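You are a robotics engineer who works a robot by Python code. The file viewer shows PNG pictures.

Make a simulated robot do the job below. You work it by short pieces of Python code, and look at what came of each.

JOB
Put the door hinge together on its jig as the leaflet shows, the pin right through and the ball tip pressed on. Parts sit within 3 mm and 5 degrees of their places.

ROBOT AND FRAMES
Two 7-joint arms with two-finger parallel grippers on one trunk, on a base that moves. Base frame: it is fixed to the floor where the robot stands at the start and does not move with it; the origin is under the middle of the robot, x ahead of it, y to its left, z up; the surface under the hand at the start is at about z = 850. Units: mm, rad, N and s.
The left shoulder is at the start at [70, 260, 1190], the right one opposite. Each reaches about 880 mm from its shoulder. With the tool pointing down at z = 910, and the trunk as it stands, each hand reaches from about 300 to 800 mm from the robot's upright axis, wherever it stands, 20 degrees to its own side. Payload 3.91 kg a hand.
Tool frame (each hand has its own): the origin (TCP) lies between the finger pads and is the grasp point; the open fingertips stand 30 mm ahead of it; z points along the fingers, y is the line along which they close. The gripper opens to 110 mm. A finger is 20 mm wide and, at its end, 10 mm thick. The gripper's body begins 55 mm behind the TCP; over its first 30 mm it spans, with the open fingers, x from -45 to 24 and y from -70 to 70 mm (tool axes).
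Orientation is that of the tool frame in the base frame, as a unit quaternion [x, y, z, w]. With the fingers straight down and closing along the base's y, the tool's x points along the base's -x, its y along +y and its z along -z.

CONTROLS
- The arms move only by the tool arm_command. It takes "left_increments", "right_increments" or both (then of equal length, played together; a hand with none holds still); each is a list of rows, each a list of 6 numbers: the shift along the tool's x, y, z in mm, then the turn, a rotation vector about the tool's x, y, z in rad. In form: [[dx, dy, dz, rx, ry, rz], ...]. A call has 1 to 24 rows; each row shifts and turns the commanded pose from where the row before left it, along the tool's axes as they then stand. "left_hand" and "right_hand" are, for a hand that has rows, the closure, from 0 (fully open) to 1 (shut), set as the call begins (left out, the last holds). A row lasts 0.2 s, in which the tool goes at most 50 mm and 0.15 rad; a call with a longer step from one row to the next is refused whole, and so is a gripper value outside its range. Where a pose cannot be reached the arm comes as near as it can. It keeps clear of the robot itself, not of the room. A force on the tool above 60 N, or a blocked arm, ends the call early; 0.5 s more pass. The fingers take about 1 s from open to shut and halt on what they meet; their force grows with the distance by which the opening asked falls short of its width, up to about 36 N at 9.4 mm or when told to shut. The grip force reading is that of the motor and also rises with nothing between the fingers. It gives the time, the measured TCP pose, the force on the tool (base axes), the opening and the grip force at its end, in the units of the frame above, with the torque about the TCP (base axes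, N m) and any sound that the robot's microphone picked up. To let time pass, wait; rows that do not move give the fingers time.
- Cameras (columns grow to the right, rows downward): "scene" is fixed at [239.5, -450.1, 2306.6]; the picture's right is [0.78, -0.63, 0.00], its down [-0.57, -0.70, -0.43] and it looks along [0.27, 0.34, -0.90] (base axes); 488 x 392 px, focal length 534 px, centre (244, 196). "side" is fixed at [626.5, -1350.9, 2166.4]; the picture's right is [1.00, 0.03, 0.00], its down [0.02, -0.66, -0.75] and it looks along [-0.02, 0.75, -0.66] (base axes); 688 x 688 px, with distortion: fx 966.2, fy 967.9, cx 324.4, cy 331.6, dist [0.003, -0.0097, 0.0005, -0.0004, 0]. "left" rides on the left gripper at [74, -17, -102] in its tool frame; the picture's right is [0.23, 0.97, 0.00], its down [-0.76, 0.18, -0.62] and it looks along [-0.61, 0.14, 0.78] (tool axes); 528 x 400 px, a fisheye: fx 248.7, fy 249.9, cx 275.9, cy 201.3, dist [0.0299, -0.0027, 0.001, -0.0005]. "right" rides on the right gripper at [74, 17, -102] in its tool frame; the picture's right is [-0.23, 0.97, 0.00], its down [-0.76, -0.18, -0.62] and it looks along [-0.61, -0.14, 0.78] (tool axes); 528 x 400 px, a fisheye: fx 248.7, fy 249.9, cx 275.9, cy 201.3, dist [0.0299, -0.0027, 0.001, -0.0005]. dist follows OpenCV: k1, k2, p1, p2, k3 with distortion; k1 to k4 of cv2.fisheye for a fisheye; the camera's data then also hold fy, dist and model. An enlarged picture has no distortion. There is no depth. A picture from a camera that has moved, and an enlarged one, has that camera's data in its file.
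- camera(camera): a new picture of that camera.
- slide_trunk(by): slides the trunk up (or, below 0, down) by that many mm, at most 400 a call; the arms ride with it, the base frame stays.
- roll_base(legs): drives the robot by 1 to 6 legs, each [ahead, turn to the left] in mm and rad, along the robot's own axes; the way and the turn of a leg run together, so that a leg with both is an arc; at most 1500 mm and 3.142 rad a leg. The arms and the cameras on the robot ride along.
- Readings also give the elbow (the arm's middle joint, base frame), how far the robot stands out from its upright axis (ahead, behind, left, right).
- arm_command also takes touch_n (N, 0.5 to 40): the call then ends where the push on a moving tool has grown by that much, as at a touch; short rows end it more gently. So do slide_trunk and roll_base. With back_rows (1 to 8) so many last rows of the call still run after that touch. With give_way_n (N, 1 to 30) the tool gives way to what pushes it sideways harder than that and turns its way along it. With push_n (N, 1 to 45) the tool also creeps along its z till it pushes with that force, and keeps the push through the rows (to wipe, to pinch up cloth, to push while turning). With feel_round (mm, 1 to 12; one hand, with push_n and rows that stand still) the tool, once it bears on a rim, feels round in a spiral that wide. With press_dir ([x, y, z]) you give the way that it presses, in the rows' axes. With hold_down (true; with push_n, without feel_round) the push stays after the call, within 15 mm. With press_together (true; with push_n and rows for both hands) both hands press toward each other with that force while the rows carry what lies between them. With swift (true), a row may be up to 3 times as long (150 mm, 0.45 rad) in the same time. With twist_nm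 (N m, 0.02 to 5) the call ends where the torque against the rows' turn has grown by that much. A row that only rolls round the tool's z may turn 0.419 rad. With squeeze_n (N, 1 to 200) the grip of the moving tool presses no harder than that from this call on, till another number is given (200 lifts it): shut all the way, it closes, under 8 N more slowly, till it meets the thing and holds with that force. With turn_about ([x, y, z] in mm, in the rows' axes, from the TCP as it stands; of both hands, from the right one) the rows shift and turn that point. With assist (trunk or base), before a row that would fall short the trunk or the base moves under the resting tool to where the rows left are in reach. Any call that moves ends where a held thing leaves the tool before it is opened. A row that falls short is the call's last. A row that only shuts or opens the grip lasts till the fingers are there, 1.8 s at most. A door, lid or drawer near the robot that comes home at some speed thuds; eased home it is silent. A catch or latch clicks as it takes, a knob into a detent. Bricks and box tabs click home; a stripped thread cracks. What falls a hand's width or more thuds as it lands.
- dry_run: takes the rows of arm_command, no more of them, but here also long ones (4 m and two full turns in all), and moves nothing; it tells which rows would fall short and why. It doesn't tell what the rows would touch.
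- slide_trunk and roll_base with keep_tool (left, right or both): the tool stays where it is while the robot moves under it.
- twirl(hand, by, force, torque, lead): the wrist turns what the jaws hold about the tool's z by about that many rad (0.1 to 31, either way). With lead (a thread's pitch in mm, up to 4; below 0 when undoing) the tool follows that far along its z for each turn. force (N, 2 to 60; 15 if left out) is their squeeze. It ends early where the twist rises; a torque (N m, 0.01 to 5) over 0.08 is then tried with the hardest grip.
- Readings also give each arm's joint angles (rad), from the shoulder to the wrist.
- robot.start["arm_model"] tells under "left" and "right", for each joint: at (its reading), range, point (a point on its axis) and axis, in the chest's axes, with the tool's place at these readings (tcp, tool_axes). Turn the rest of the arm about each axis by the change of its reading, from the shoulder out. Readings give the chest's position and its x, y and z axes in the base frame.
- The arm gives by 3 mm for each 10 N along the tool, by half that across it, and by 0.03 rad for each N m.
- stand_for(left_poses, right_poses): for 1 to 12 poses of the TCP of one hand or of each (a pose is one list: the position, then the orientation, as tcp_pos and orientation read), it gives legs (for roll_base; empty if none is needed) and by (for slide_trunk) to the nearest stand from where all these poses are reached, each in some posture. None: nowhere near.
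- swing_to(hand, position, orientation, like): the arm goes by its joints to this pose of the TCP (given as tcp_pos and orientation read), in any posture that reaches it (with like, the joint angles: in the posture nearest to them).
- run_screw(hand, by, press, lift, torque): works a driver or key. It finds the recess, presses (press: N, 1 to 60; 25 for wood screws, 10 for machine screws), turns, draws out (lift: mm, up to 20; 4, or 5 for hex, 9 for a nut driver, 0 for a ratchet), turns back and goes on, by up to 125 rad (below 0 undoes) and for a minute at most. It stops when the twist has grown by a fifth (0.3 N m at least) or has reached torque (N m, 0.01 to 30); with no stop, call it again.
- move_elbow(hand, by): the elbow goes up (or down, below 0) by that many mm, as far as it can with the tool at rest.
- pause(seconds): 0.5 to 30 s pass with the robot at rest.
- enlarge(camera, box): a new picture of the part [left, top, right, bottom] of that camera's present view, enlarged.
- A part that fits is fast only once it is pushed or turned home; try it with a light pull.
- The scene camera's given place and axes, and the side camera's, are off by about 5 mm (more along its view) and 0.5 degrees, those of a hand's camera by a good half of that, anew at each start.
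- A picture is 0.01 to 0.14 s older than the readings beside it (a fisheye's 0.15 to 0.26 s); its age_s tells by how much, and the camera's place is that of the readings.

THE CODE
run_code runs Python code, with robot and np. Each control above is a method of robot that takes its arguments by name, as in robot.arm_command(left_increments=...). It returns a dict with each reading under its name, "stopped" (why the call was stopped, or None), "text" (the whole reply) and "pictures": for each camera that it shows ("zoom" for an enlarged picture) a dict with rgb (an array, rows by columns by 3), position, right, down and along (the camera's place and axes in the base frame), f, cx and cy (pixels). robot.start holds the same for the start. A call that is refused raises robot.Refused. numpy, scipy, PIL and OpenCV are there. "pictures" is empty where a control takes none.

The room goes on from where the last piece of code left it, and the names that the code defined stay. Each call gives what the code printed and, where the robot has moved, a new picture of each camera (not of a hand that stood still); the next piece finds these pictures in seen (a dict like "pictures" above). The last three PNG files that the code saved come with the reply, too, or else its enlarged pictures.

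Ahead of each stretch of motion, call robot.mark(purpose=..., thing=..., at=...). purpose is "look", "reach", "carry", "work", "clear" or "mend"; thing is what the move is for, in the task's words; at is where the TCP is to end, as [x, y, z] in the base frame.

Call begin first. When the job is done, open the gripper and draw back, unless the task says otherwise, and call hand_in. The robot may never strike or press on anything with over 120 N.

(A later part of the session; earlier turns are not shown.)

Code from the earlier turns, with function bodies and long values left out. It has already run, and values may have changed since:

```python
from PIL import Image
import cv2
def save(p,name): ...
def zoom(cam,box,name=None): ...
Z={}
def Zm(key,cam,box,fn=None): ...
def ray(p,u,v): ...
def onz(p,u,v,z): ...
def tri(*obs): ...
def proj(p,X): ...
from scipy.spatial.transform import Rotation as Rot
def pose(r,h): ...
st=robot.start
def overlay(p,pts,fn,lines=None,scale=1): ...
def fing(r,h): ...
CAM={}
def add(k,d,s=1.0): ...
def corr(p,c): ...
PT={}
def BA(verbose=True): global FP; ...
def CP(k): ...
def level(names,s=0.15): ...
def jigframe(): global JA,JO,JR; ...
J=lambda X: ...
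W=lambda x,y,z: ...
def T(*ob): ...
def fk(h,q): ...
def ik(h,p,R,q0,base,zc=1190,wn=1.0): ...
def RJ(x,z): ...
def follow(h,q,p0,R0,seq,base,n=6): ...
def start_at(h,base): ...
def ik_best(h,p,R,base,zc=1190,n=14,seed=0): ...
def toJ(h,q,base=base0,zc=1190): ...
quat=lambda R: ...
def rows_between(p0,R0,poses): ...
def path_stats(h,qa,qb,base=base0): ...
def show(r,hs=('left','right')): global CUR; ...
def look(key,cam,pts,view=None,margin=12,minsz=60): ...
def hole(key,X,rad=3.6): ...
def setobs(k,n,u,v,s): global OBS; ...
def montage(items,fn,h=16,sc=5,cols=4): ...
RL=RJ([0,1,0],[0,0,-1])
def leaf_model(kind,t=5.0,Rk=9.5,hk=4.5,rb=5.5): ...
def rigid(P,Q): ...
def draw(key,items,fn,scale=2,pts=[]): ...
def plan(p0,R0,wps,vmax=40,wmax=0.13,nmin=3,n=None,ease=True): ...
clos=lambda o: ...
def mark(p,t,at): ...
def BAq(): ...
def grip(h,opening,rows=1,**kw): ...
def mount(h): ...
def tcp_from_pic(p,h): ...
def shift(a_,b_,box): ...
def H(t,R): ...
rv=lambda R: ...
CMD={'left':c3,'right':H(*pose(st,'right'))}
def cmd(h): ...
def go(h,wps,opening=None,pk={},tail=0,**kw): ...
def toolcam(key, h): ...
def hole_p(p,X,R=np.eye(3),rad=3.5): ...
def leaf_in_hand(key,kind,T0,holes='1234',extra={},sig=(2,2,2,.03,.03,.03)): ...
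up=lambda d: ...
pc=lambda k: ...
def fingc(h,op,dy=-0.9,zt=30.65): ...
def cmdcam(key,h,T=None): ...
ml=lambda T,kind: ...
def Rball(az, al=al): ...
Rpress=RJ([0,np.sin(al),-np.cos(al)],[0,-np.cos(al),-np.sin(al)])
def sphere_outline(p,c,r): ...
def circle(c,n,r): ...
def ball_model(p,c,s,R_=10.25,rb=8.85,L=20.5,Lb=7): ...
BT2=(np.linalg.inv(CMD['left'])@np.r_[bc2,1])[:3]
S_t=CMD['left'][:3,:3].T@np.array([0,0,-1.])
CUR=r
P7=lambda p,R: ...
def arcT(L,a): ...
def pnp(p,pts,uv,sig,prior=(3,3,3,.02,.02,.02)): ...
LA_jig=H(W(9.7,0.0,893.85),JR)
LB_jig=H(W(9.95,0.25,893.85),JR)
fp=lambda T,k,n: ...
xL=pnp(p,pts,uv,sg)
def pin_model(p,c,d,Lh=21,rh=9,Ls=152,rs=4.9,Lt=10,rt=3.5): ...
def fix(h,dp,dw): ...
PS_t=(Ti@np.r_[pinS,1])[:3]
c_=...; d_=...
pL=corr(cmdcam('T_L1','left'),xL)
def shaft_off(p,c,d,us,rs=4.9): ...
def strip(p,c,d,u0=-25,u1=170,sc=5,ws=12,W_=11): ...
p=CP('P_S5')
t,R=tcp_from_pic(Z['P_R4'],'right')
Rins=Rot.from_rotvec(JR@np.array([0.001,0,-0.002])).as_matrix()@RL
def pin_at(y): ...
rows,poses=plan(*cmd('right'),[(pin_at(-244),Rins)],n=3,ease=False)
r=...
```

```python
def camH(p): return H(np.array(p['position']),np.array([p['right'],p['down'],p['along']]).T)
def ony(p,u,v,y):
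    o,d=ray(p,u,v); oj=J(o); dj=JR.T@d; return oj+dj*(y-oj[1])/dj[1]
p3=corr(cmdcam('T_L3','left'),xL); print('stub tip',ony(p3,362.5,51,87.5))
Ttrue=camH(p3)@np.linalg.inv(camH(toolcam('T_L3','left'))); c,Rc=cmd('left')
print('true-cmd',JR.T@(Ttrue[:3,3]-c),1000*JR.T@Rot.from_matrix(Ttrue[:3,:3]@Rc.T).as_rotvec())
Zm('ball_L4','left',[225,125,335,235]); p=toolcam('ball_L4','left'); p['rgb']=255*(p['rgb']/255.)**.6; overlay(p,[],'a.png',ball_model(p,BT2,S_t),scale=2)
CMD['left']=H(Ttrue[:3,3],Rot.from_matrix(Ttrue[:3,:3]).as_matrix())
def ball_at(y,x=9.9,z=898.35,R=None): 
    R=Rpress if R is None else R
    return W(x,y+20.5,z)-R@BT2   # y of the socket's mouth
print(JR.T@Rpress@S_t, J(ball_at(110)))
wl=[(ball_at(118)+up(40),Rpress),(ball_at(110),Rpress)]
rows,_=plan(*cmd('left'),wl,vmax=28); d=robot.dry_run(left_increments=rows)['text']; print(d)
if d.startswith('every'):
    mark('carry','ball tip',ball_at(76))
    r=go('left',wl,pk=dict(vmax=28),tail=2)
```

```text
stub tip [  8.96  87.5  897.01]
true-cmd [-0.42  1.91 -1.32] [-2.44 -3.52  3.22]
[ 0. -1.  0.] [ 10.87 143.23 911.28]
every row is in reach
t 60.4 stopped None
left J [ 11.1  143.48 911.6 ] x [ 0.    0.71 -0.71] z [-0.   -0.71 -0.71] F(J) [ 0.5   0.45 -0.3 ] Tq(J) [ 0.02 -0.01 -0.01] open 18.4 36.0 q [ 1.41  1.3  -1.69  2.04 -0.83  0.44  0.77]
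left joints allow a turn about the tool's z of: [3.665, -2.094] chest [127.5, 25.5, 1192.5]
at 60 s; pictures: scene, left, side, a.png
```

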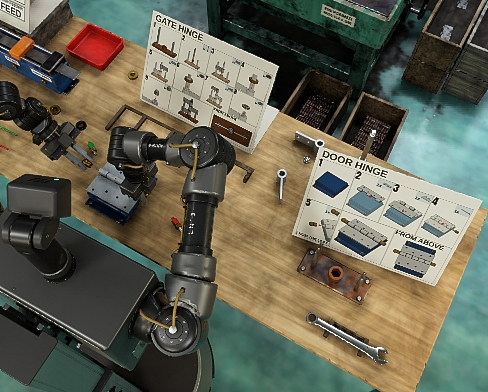

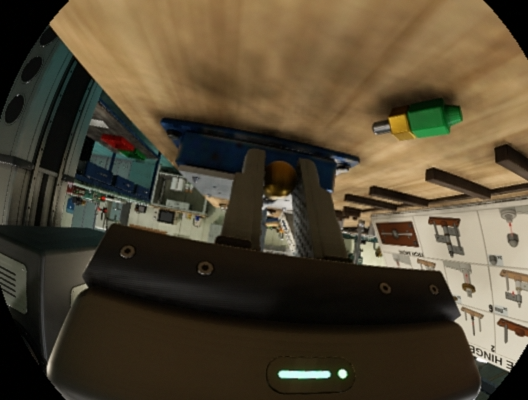

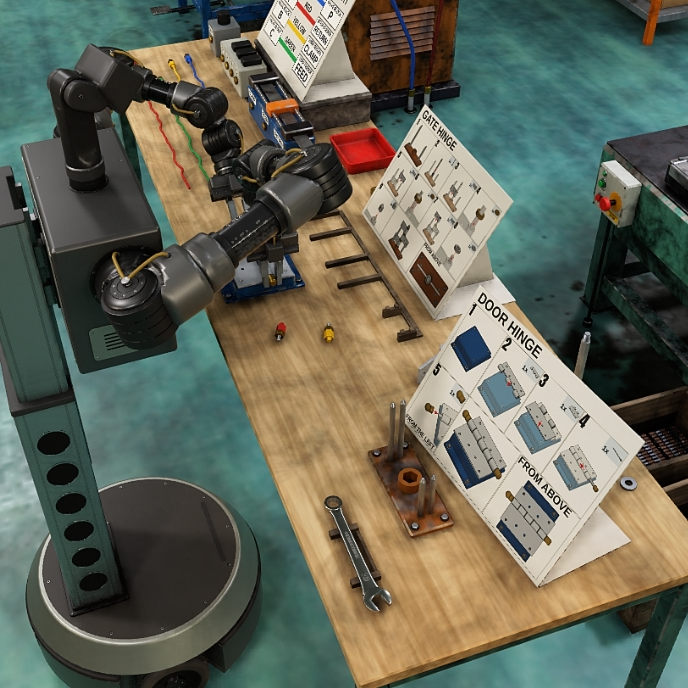

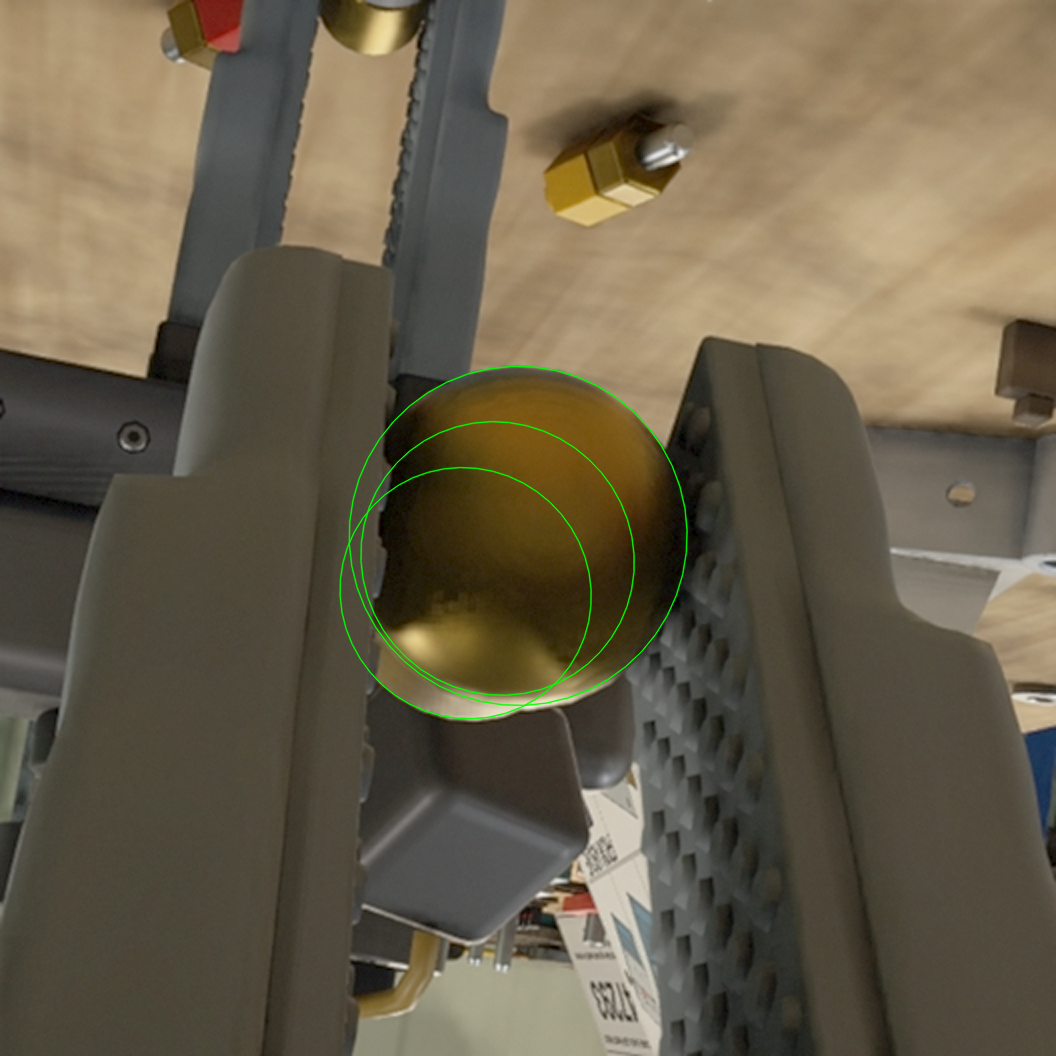

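```python
cb=(CMD['left']@np.r_[BT2,1])[:3]; sb=CMD['left'][:3,:3]@S_t
pinS2=W(9.8,-74.5,898.35); pinD2=JR[:,1]
Zm('E_C1','scene',[72,144,122,184]); CAM['E_C1']=('scene',None); p=CP('E_C1'); p['rgb']=255*(p['rgb']/255.)**.7
overlay(p,[],'a.png',ball_model(p,cb,sb)+pin_model(p,pinS2,pinD2)[4:6],scale=2); overlay(p,[],'b.png',[],scale=2)
Zm('E_L1','left',[160,100,370,270]); p=cmdcam('E_L1','left'); p['rgb']=255*(p['rgb']/255.)**.6
overlay(p,[PT[n] for n in ['pNL','pNR','pFL','pFR','bNL','bFL']],'c.png',ml(LA_jig,'A')[:2]+ml(LB_jig,'B')[:2]+pin_model(p,pinS2,pinD2)[4:6]+[circle(W(9.8,75.5,898.35),pinD2,9.5)],scale=2)
```

```text
at 60 s; pictures: a.png, b.png, c.png
```

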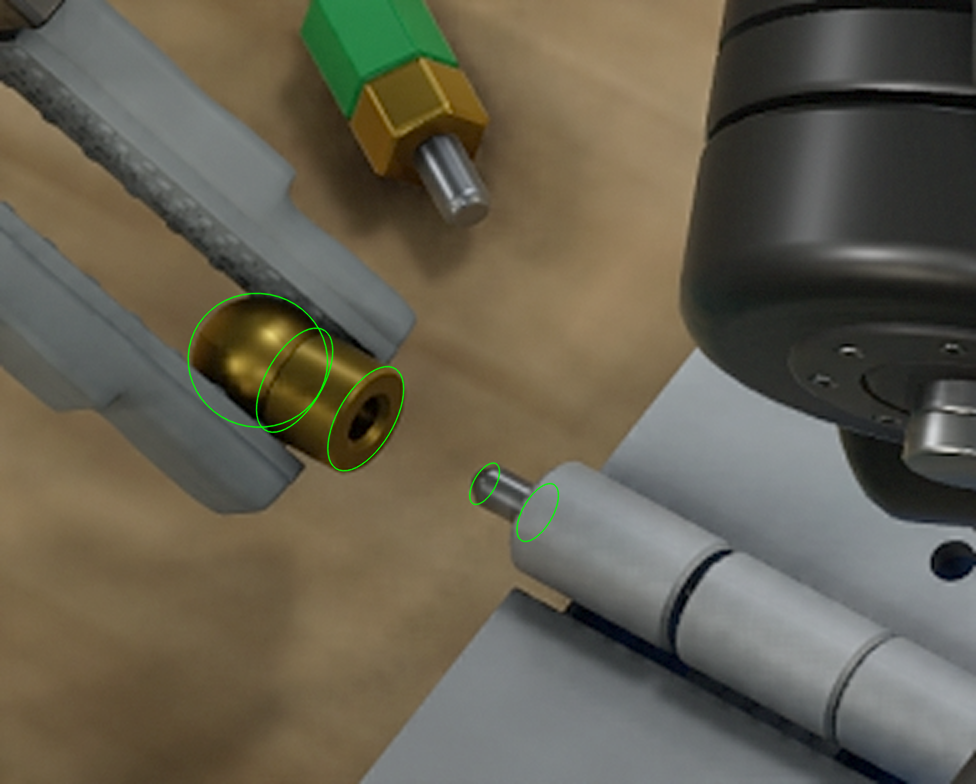

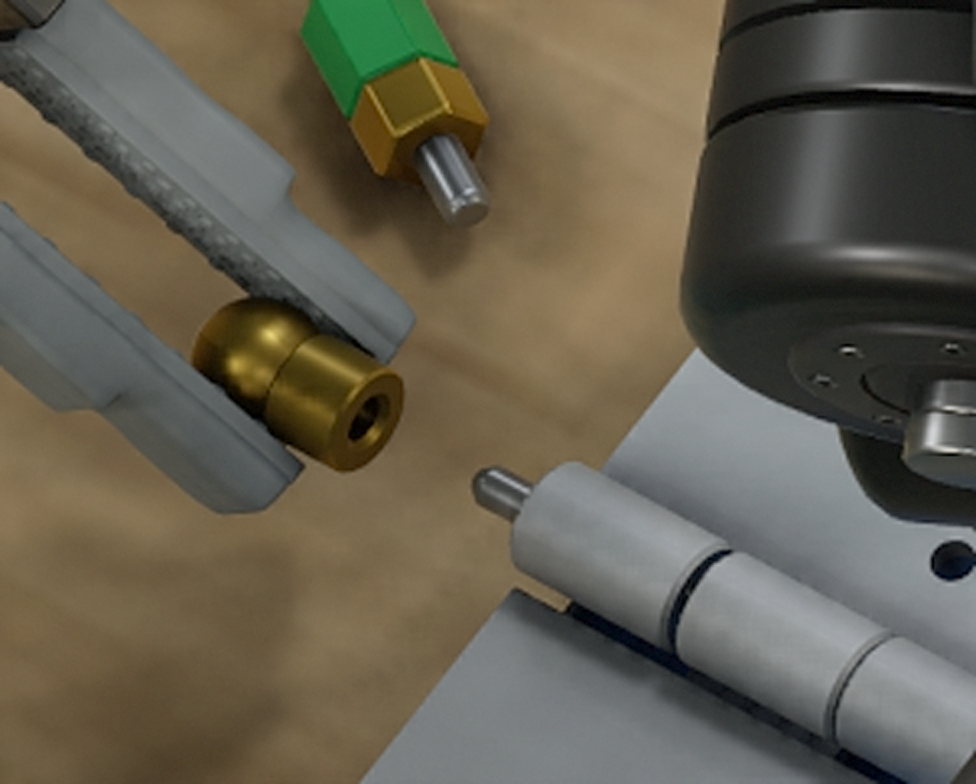

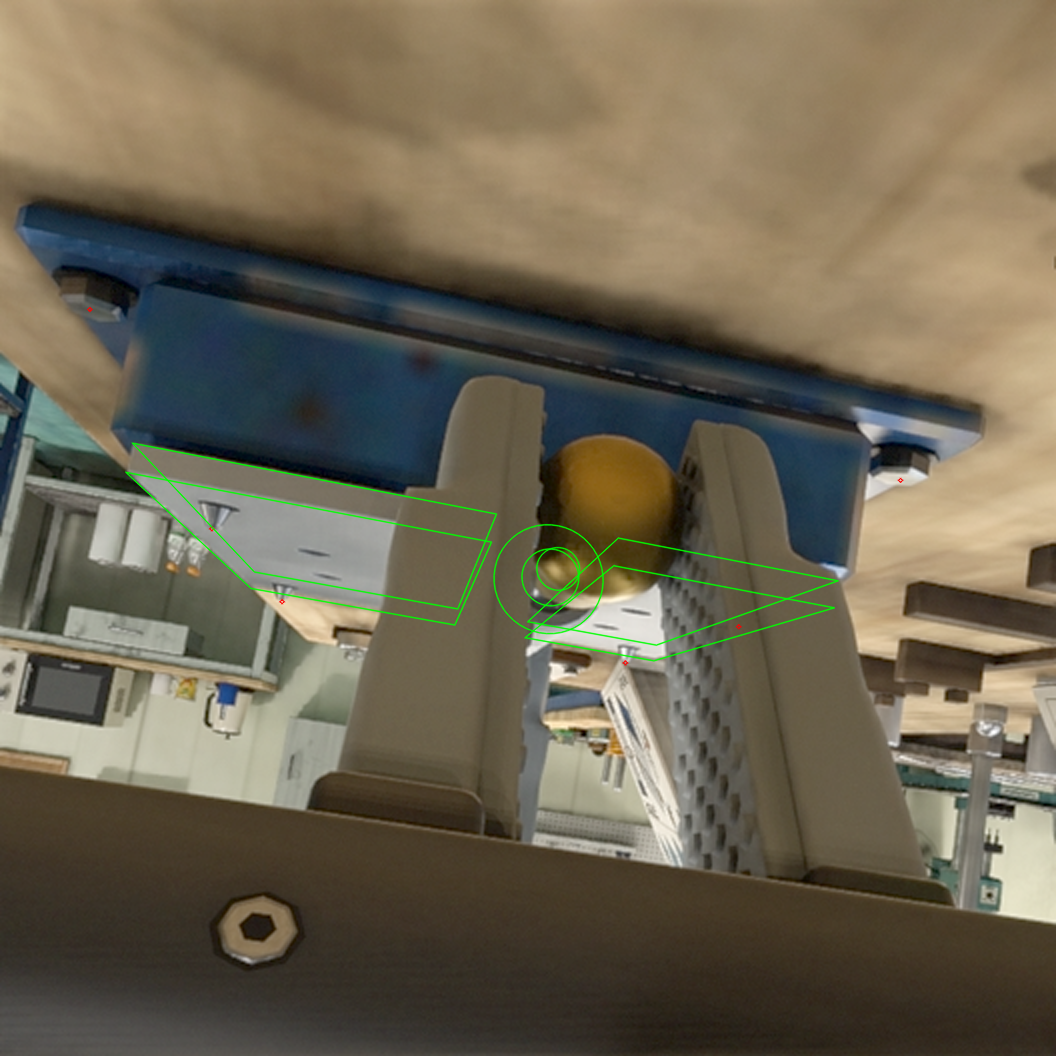

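```python
Xs,e=tri((p3,362.5,51),(CP('E_C1'),483/2-.25,485/2-.25)); print('stub',J(Xs),e)
xs,zs=J(Xs)[0],J(Xs)[2]
xs=float(np.clip(xs,9.2,9.9)); zs=float(np.clip(zs,897.6,898.4))-0.2; print(xs,zs)
mark('work','ball tip',ball_at(76.5,xs,zs))
ys=[102,94,90,87,84,81,79,77.5]
r=robot.arm_command(left_increments=rows_between(*cmd('left'),[(ball_at(y,xs,zs),Rpress) for y in ys])+[[0]*6]*2,touch_n=6); show(r)
print('mouth by reading',J(H(*pose(r,'left'))[:3]@np.r_[BT2+20.5*S_t,1]))
if r['stopped'] is None: CMD['left']=H(ball_at(ys[-1],xs,zs),Rpress)
Zm('E_C2','scene',[80,148,130,188]); CAM['E_C2']=('scene',None); p=CP('E_C2'); p['rgb']=255*(p['rgb']/255.)**.7; overlay(p,[],'a.png',[],scale=2)
```

```text
stub [  9.3   87.9  897.53] [0.42, 0.42]
9.304367821111722 897.4
t 62.7 stopped stopped in row 8 (left hand): the force on the tool changed by as much as was asked; the commanded pose now lies on the row's line, as far along as the tool got
left J [ 12.04 115.14 910.2 ] x [ 0.    0.71 -0.7 ] z [ 0.   -0.7  -0.71] F(J) [ 0.05 -0.98  0.6 ] Tq(J) [-0.07 -0.03  0.  ] open 18.4 36.0 q [ 1.39  1.26 -1.67  2.09 -0.8   0.37  0.84]
right J [ 10.9  -85.55 921.  ] x [0. 1. 0.] z [-0.  0. -1.] F(J) [-0.31  1.41 -2.5 ] Tq(J) [-0.13 -0.01  0.  ] open 16.7 36.3 q [ 1.83 -0.27 -1.89  1.7  -1.16  0.2  -1.14]
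left joints allow a turn about the tool's z of: [3.84, -2.094] | stopped in row 8 (left hand): the force on the tool changed by as much as was asked; the commanded pose now lies on the row's line, as far along as the tool got chest [127.3, 25.8, 1192.5]
mouth by reading [ 11.04  81.95 897.17]
at 63 s; pictures: scene, left, side, a.png
```

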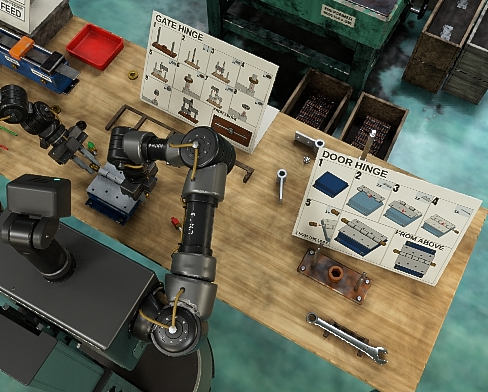

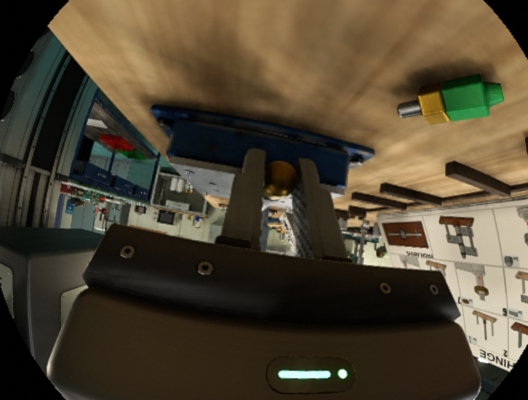

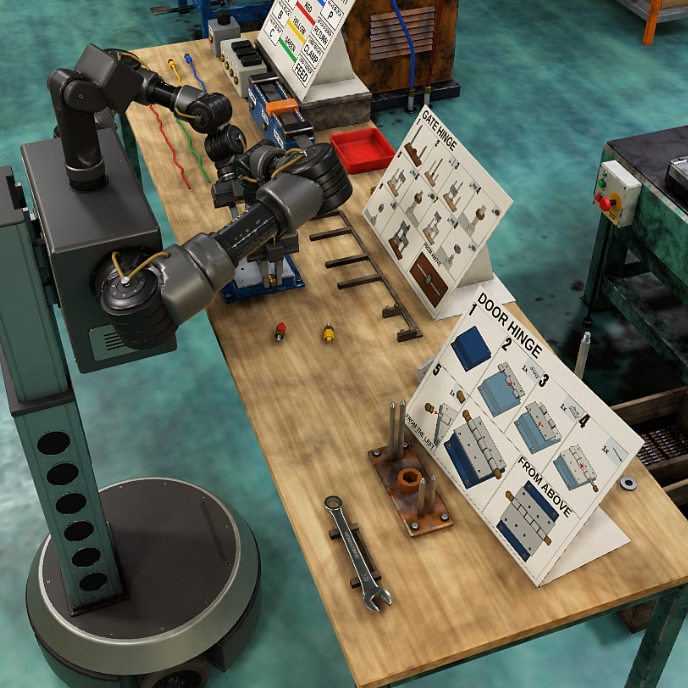

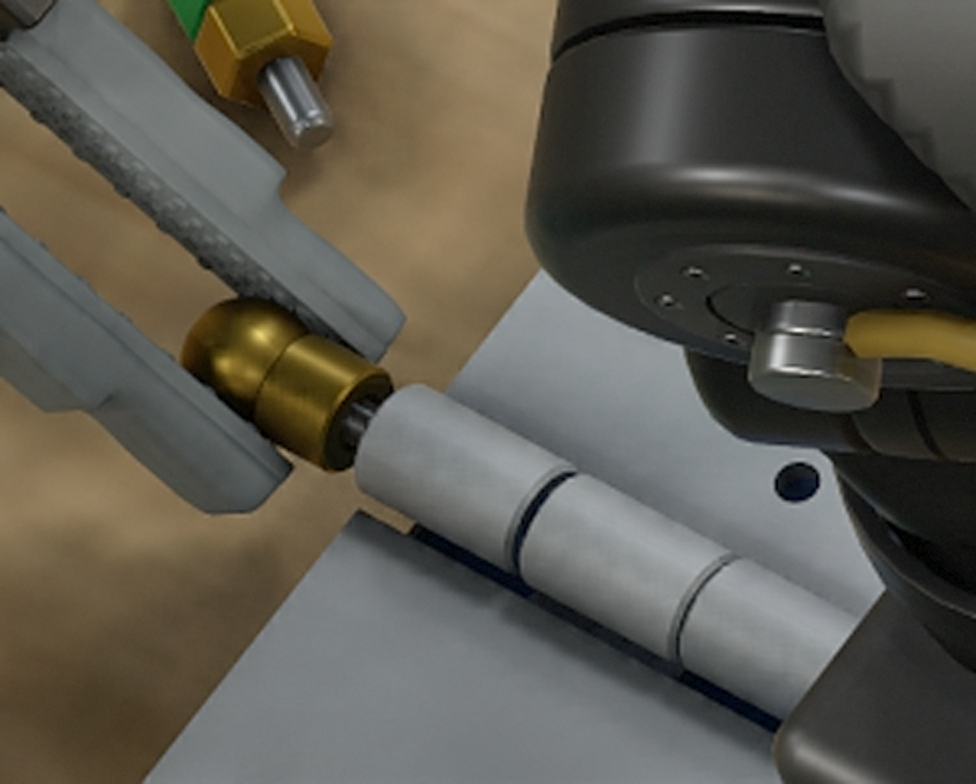

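```python
yl=82.0; CMD['left']=H(ball_at(yl,xs,zs),Rpress)
N=12
dL=Rpress.T@JR@np.array([0,-11.5,-1.0])/N; dR=Rins.T@JR@np.array([0,3.2,0])/N
r=robot.arm_command(left_increments=[list(dL)+[0,0,0]]*N+[[0]*6]*2,right_increments=[list(dR)+[0,0,0]]*N+[[0]*6]*2,touch_n=26); show(r)
print('mouth by reading',J(H(*pose(r,'left'))[:3]@np.r_[BT2+20.5*S_t,1]))
print([k for k in r.keys() if not k.startswith(('left','right'))])
Zm('E_C3','scene',[80,148,130,188]); CAM['E_C3']=('scene',None); p=CP('E_C3'); p['rgb']=255*(p['rgb']/255.)**.7; overlay(p,[],'a.png',[],scale=2)
Zm('P_R6','right',[220,90,330,200]); save(Z['P_R6'],'b.png')
```

```text
t 65.7 stopped None
left J [ 11.15 108.4  910.3 ] x [-0.    0.71 -0.7 ] z [ 0.   -0.7  -0.71] F(J) [ 0.97 12.49  2.4 ] Tq(J) [ 0.11  0.01 -0.02] open 18.4 36.0 q [ 1.39  1.25 -1.66  2.11 -0.8   0.35  0.86]
right J [ 12.17 -86.69 921.7 ] x [-0.    1.   -0.01] z [-0.   -0.01 -1.  ] F(J) [ -1.5  -13.57  -0.3 ] Tq(J) [-0.06  0.02  0.1 ] open 16.7 35.5 q [ 1.83 -0.27 -1.89  1.7  -1.16  0.2  -1.14]
left joints allow a turn about the tool's z of: [3.84, -2.094] | right joints allow a turn about the tool's z of: [4.189, -1.92] | heard: snap chest [127.1, 25.3, 1192.5]
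mouth by reading [ 10.21  75.3  897.05]
['stopped', 'text', 't', 'trunk travel left (down, up)', 'robot x, y, heading', 'stands out', 'chest position', 'chest axes', 'heard', 'pictures']
at 66 s; pictures: scene, left, side, a.png, b.png
```

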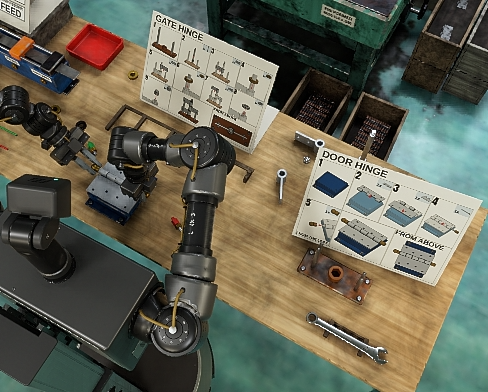

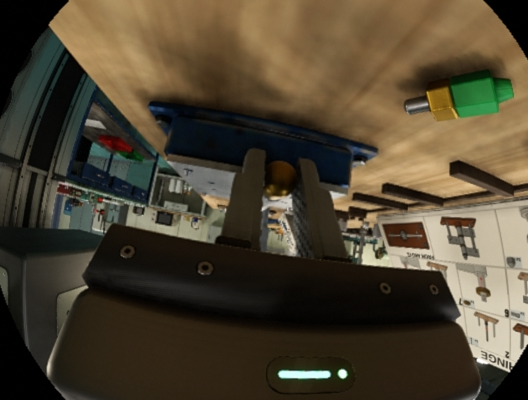

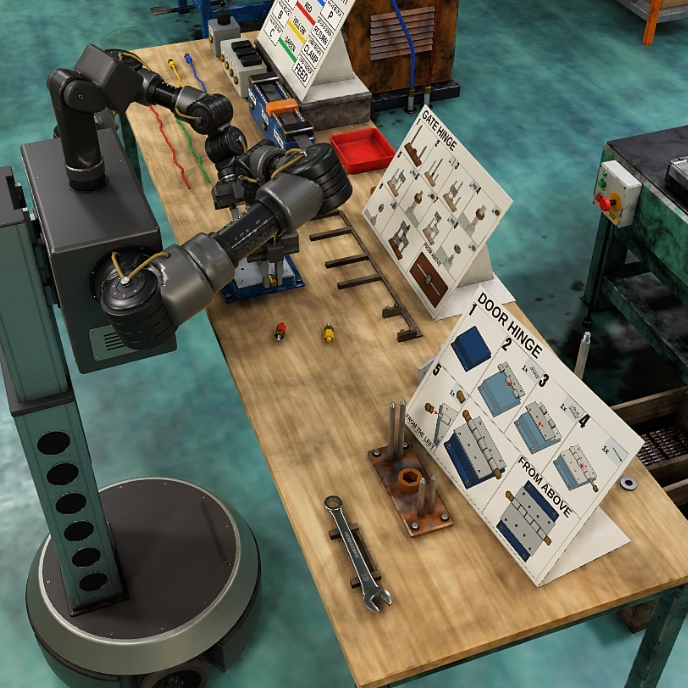

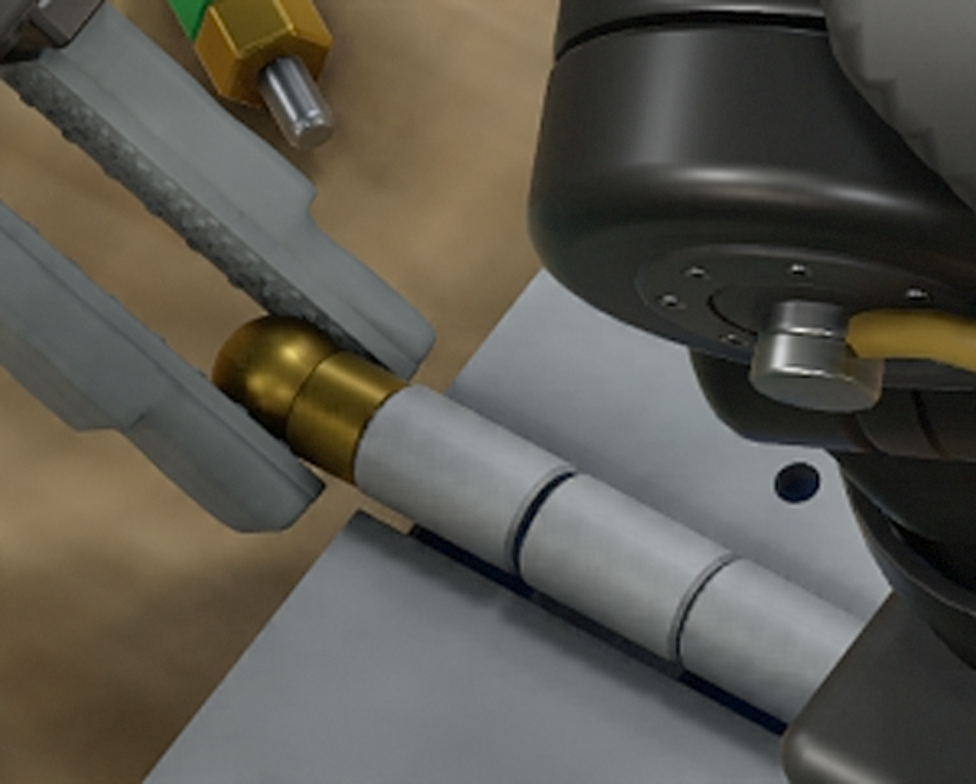

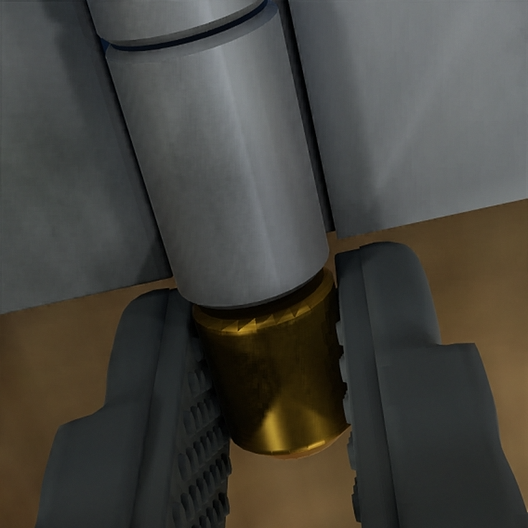

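```python
CMD['left']=CMD['left']@H(dL*N,np.eye(3)); CMD['right']=CMD['right']@H(dR*N,np.eye(3))
mark('work','ball tip',cmd('left')[0]+JR@np.array([0,8.5,1]))
M=5; dL2=Rpress.T@JR@np.array([0,8.5,1.0])/M; dR2=Rins.T@JR@np.array([0,-5.0,0])/M
r=robot.arm_command(left_increments=[list(dL2)+[0,0,0]]*M+[[0]*6]*2,right_increments=[list(dR2)+[0,0,0]]*M+[[0]*6]*2); show(r)
CMD['left']=CMD['left']@H(dL2*M,np.eye(3)); CMD['right']=CMD['right']@H(dR2*M,np.eye(3))
print('mouth by reading',J(H(*pose(r,'left'))[:3]@np.r_[BT2+20.5*S_t,1]))
Zm('E_C4','scene',[80,148,130,188]); CAM['E_C4']=('scene',None); p=CP('E_C4'); p['rgb']=255*(p['rgb']/255.)**.7; overlay(p,[],'a.png',[],scale=2)
Zm('P_R7','right',[220,90,330,200]); save(Z['P_R7'],'b.png')
```

```text
t 67.2 stopped None
left J [ 11.44 111.08 909.9 ] x [ 0.01  0.71 -0.71] z [-0.01 -0.71 -0.71] F(J) [ 0.64 -5.29  2.6 ] Tq(J) [-0.14  0.01  0.02] open 18.4 36.5 q [ 1.38  1.25 -1.66  2.1  -0.8   0.37  0.84]
right J [ 10.93 -85.46 921.6 ] x [0. 1. 0.] z [-0.  0. -1.] F(J) [ 0.72  5.19 -2.7 ] Tq(J) [-0.15 -0.04  0.02] open 16.7 35.5 q [ 1.83 -0.27 -1.89  1.7  -1.16  0.2  -1.14]
left joints allow a turn about the tool's z of: [3.84, -2.094] | right joints allow a turn about the tool's z of: [4.189, -1.92] chest [127.5, 25.6, 1192.5]
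mouth by reading [ 10.19  77.86 896.97]
at 67 s; pictures: scene, side, a.png, b.png
```

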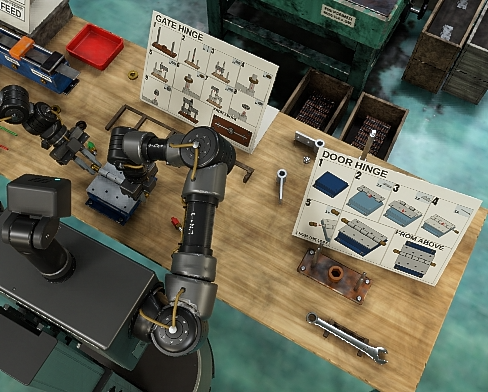

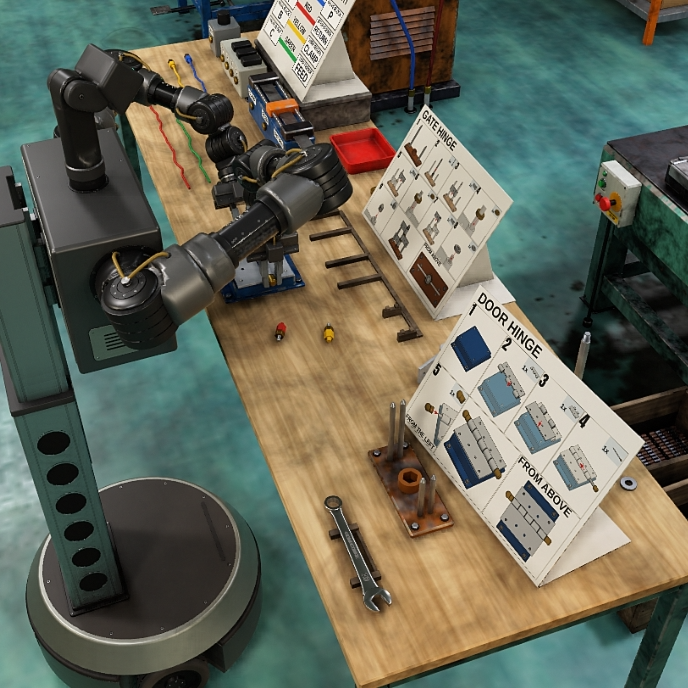

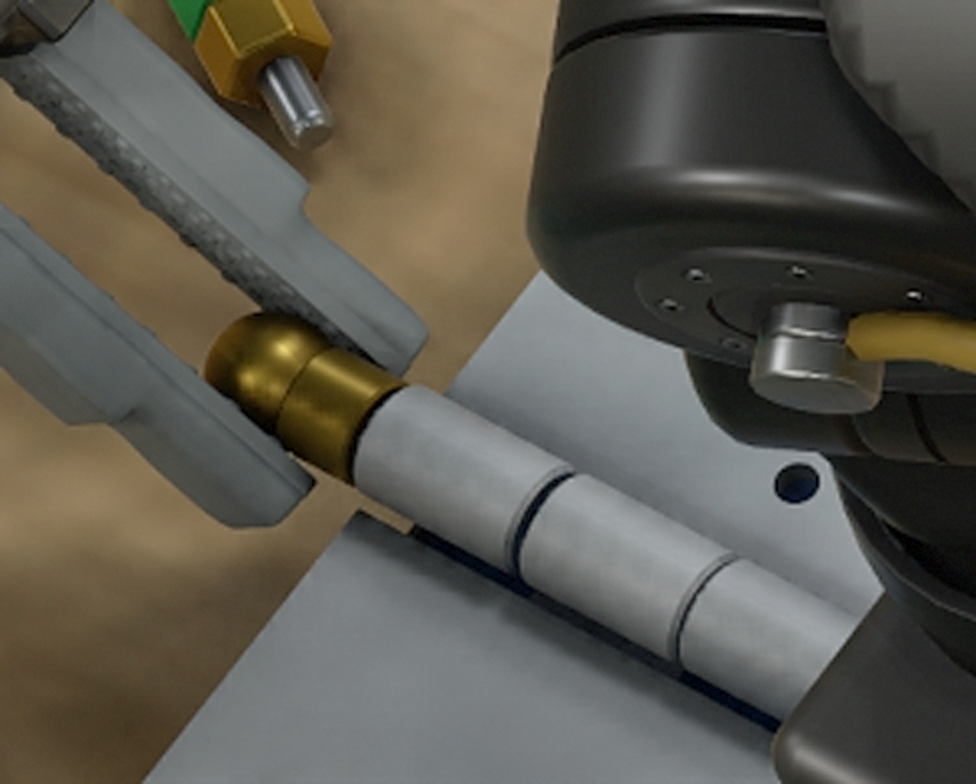

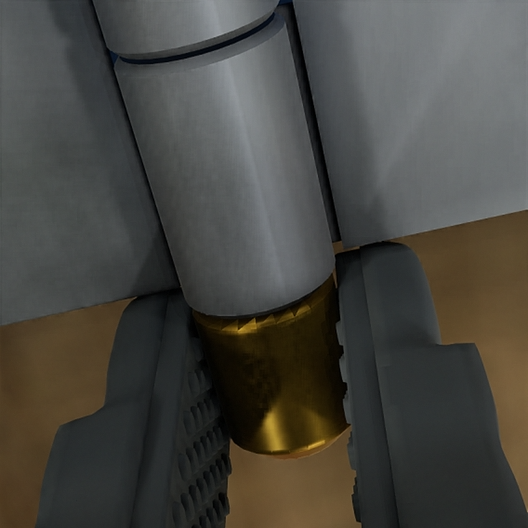

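```python
pl,Rl_=cmd('left'); pr,Rr_=cmd('right')
endL=pl+JR@np.array([0,70,105]); endR=pr+JR@np.array([0,-130,110])
mark('clear','door hinge',endL)
r=robot.arm_command(left_increments=[[0]*6],right_increments=[[0]*6],left_hand=clos(45),right_hand=clos(42)); show(r)
if r['left_opening']>35 and r['right_opening']>35:
    rl,psl=plan(pl,Rl_,[(pl+JR@np.array([0,20,20]),Rl_),(endL,Rl_)],n=8)
    rr_,psr=plan(pr,Rr_,[(pr+JR@np.array([0,-14,22]),Rr_),(endR,Rr_)],n=8)
    d=robot.dry_run(left_increments=rl,right_increments=rr_)['text']; print(d,len(rl),len(rr_))
    if d.startswith('every'):
        r=robot.arm_command(left_increments=rl+[[0]*6]*2,right_increments=rr_+[[0]*6]*2,left_hand=0.0,right_hand=0.0); show(r)
        CMD['left']=H(*psl[-1]); CMD['right']=H(*psr[-1])
        Zm('F_C','scene',[80,152,170,224]); CAM['F_C']=('scene',None); p=CP('F_C'); p['rgb']=255*(p['rgb']/255.)**.8; overlay(p,[],'a.png',[],scale=2)
        Zm('F_L','left',[185,10,375,200]); p=cmdcam('F_L','left'); p['rgb']=255*(p['rgb']/255.)**.8; overlay(p,[],'b.png',[],scale=2)
```

```text
t 68.4 stopped None
left J [ 11.58 111.45 909.6 ] x [ 0.01  0.71 -0.71] z [-0.01 -0.71 -0.71] F(J) [-0.11 -0.28  0.2 ] Tq(J) [ 0.   -0.02 -0.01] open 45.2 0.1 q [ 1.38  1.25 -1.66  2.09 -0.8   0.37  0.84]
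right J [ 11.26 -85.16 921.6 ] x [0. 1. 0.] z [-0.  0. -1.] F(J) [-0.52 -0.23  0.7 ] Tq(J) [ 0.01  0.02 -0.01] open 42.0 0.1 q [ 1.83 -0.27 -1.89  1.7  -1.16  0.2  -1.14]
left joints allow a turn about the tool's z of: [3.84, -2.094] | right joints allow a turn about the tool's z of: [4.189, -1.92] chest [127.4, 25.6, 1192.5]
every row is in reach 8 8
t 70.5 stopped None
left J [  11.24  182.13 1016.5 ] x [ 0.01  0.71 -0.7 ] z [-0.   -0.7  -0.71] F(J) [-0.59  0.98 -0.3 ] Tq(J) [ 0.    0.01 -0.04] open 109.6 0.1 q [ 1.61  1.39 -1.51  2.03 -1.12  0.66  0.81]
right J [  10.26 -217.82 1032.3 ] x [0. 1. 0.] z [-0.  0. -1.] F(J) [ 0.14 -0.48 -0.6 ] Tq(J) [ 0.04 -0.01  0.01] open 109.6 0.0 q [ 2.03  0.12 -1.73  2.12 -1.24  0.34 -1.09]
left joints allow a turn about the tool's z of: [3.84, -2.094] | right joints allow a turn about the tool's z of: [4.014, -1.92] chest [127.3, 25.6, 1192.5]
at 71 s; pictures: scene, right, left, side, a.png, b.png
```

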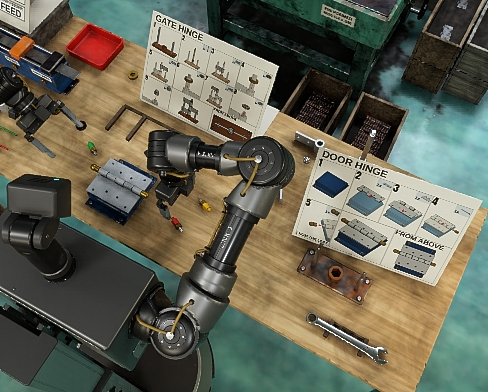

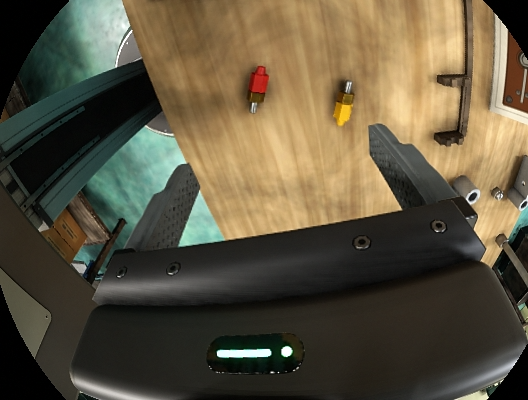

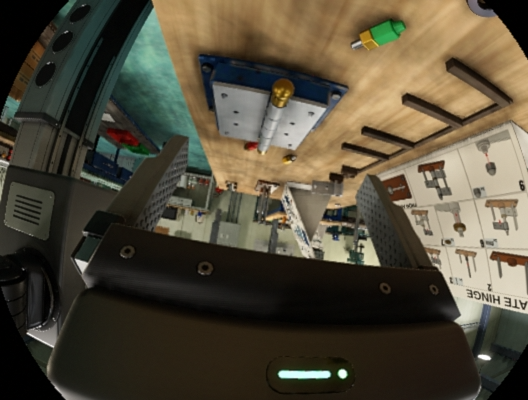

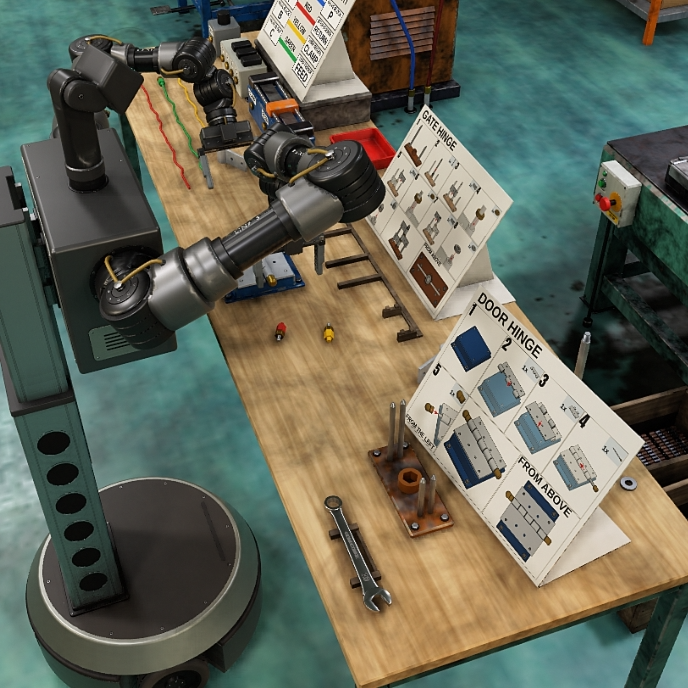

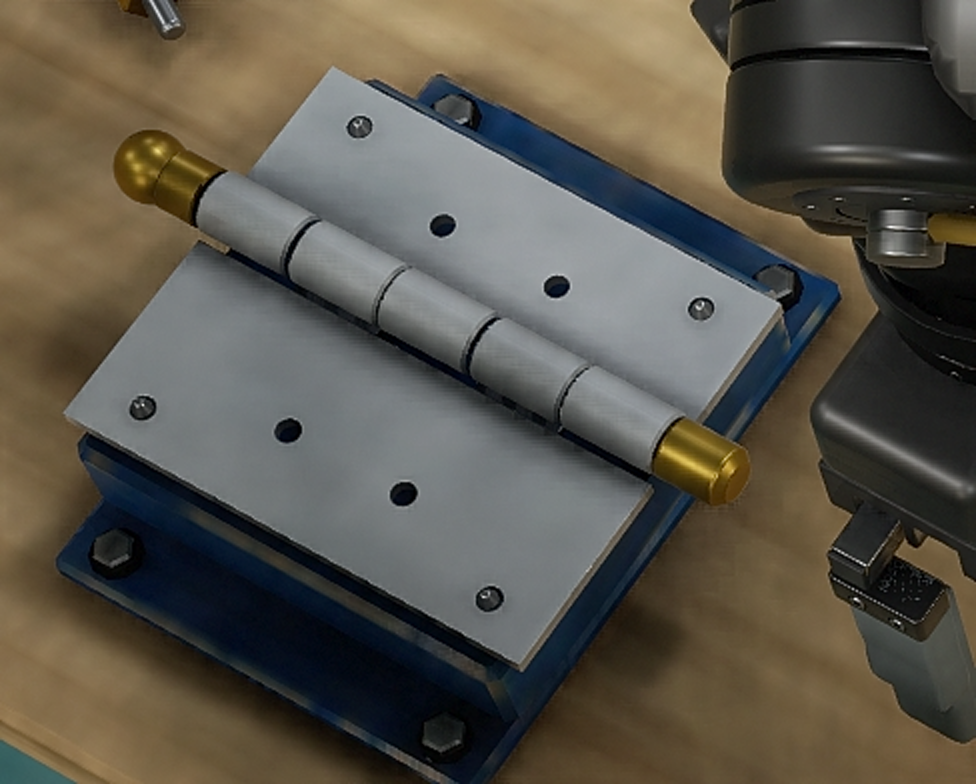

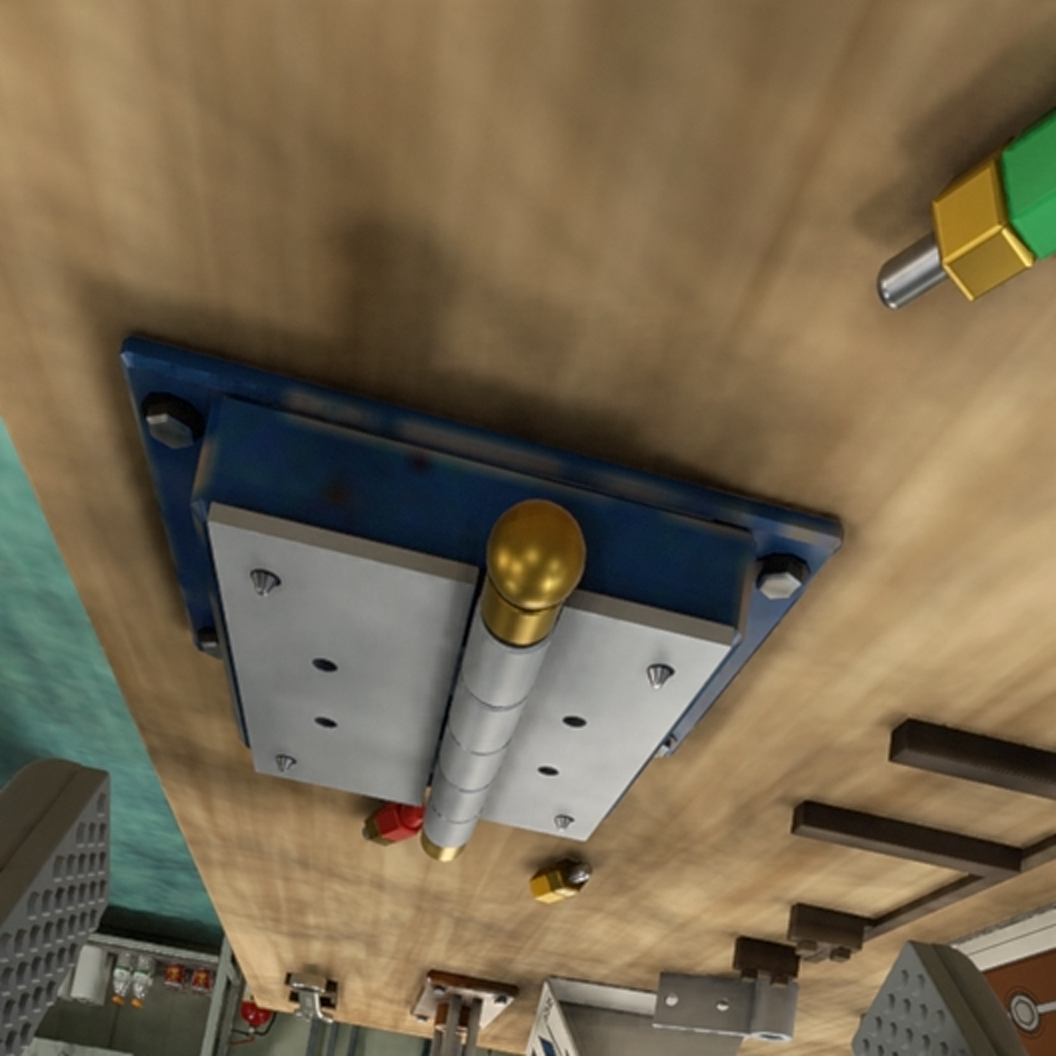

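```python
Zm('G1','scene',[80,152,120,184]); CAM['G1']=('scene',None); Zm('G2','scene',[122,178,162,210]); CAM['G2']=('scene',None)
for kind,T_ in (('A',H(W(9.65,0.1,893.85),JR)),('B',H(W(9.65,0.1,893.85),JR))):
    for n in '23':
        X=fp(T_,kind,n); c=hole('F_C',X)[0]; print(kind,n,J(onz(CP('F_C'),*c,893.85))-J(X))
ims=[]
for k in('G1','G2'):
    p=CP(k); overlay(p,[],'t.png',ball_model(p,W(9.7,77.5+20.5,898.2),-JR[:,1])+pin_model(p,W(9.7,-74.8,898.2),JR[:,1])[:3]); ims.append(np.array(Image.open('t.png')))
Image.fromarray(np.hstack(ims)).save('a.png')
s0=st['pictures']['scene']['rgb'].astype(np.uint8); s1=robot.camera(camera='scene')['pictures']['scene']['rgb'].astype(np.uint8)
Image.fromarray(np.hstack([s0,s1])).save('b.png')
import os; os.remove('t.png')
```

```text
A 2 [ 0.49  1.15 -0.  ]
A 3 [ 0.55  1.21 -0.  ]
B 2 [ 0.25  0.49 -0.  ]
B 3 [ 0.31  0.51 -0.  ]
at 71 s; pictures: a.png, b.png
```

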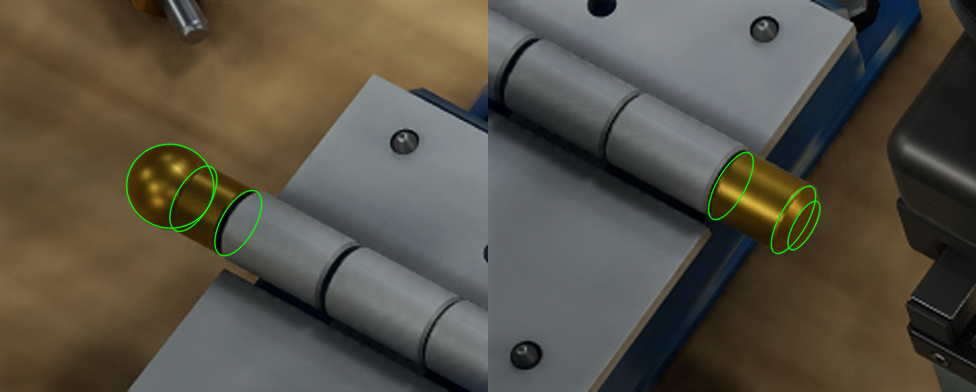

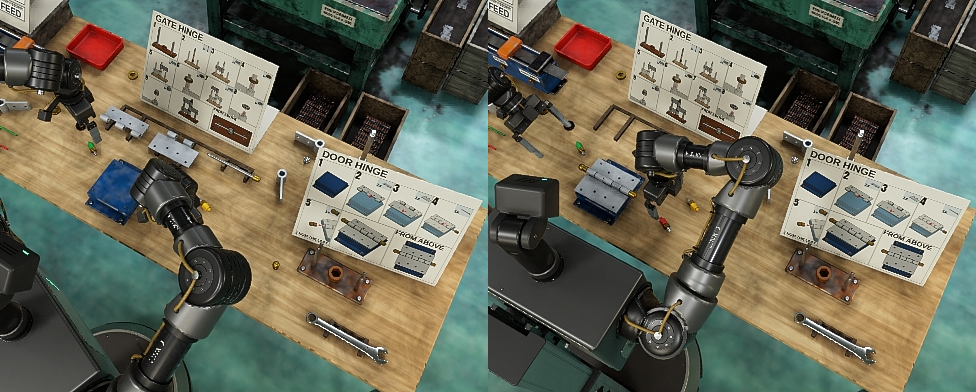

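Request:
hand_in()

```text
Handed in.
```

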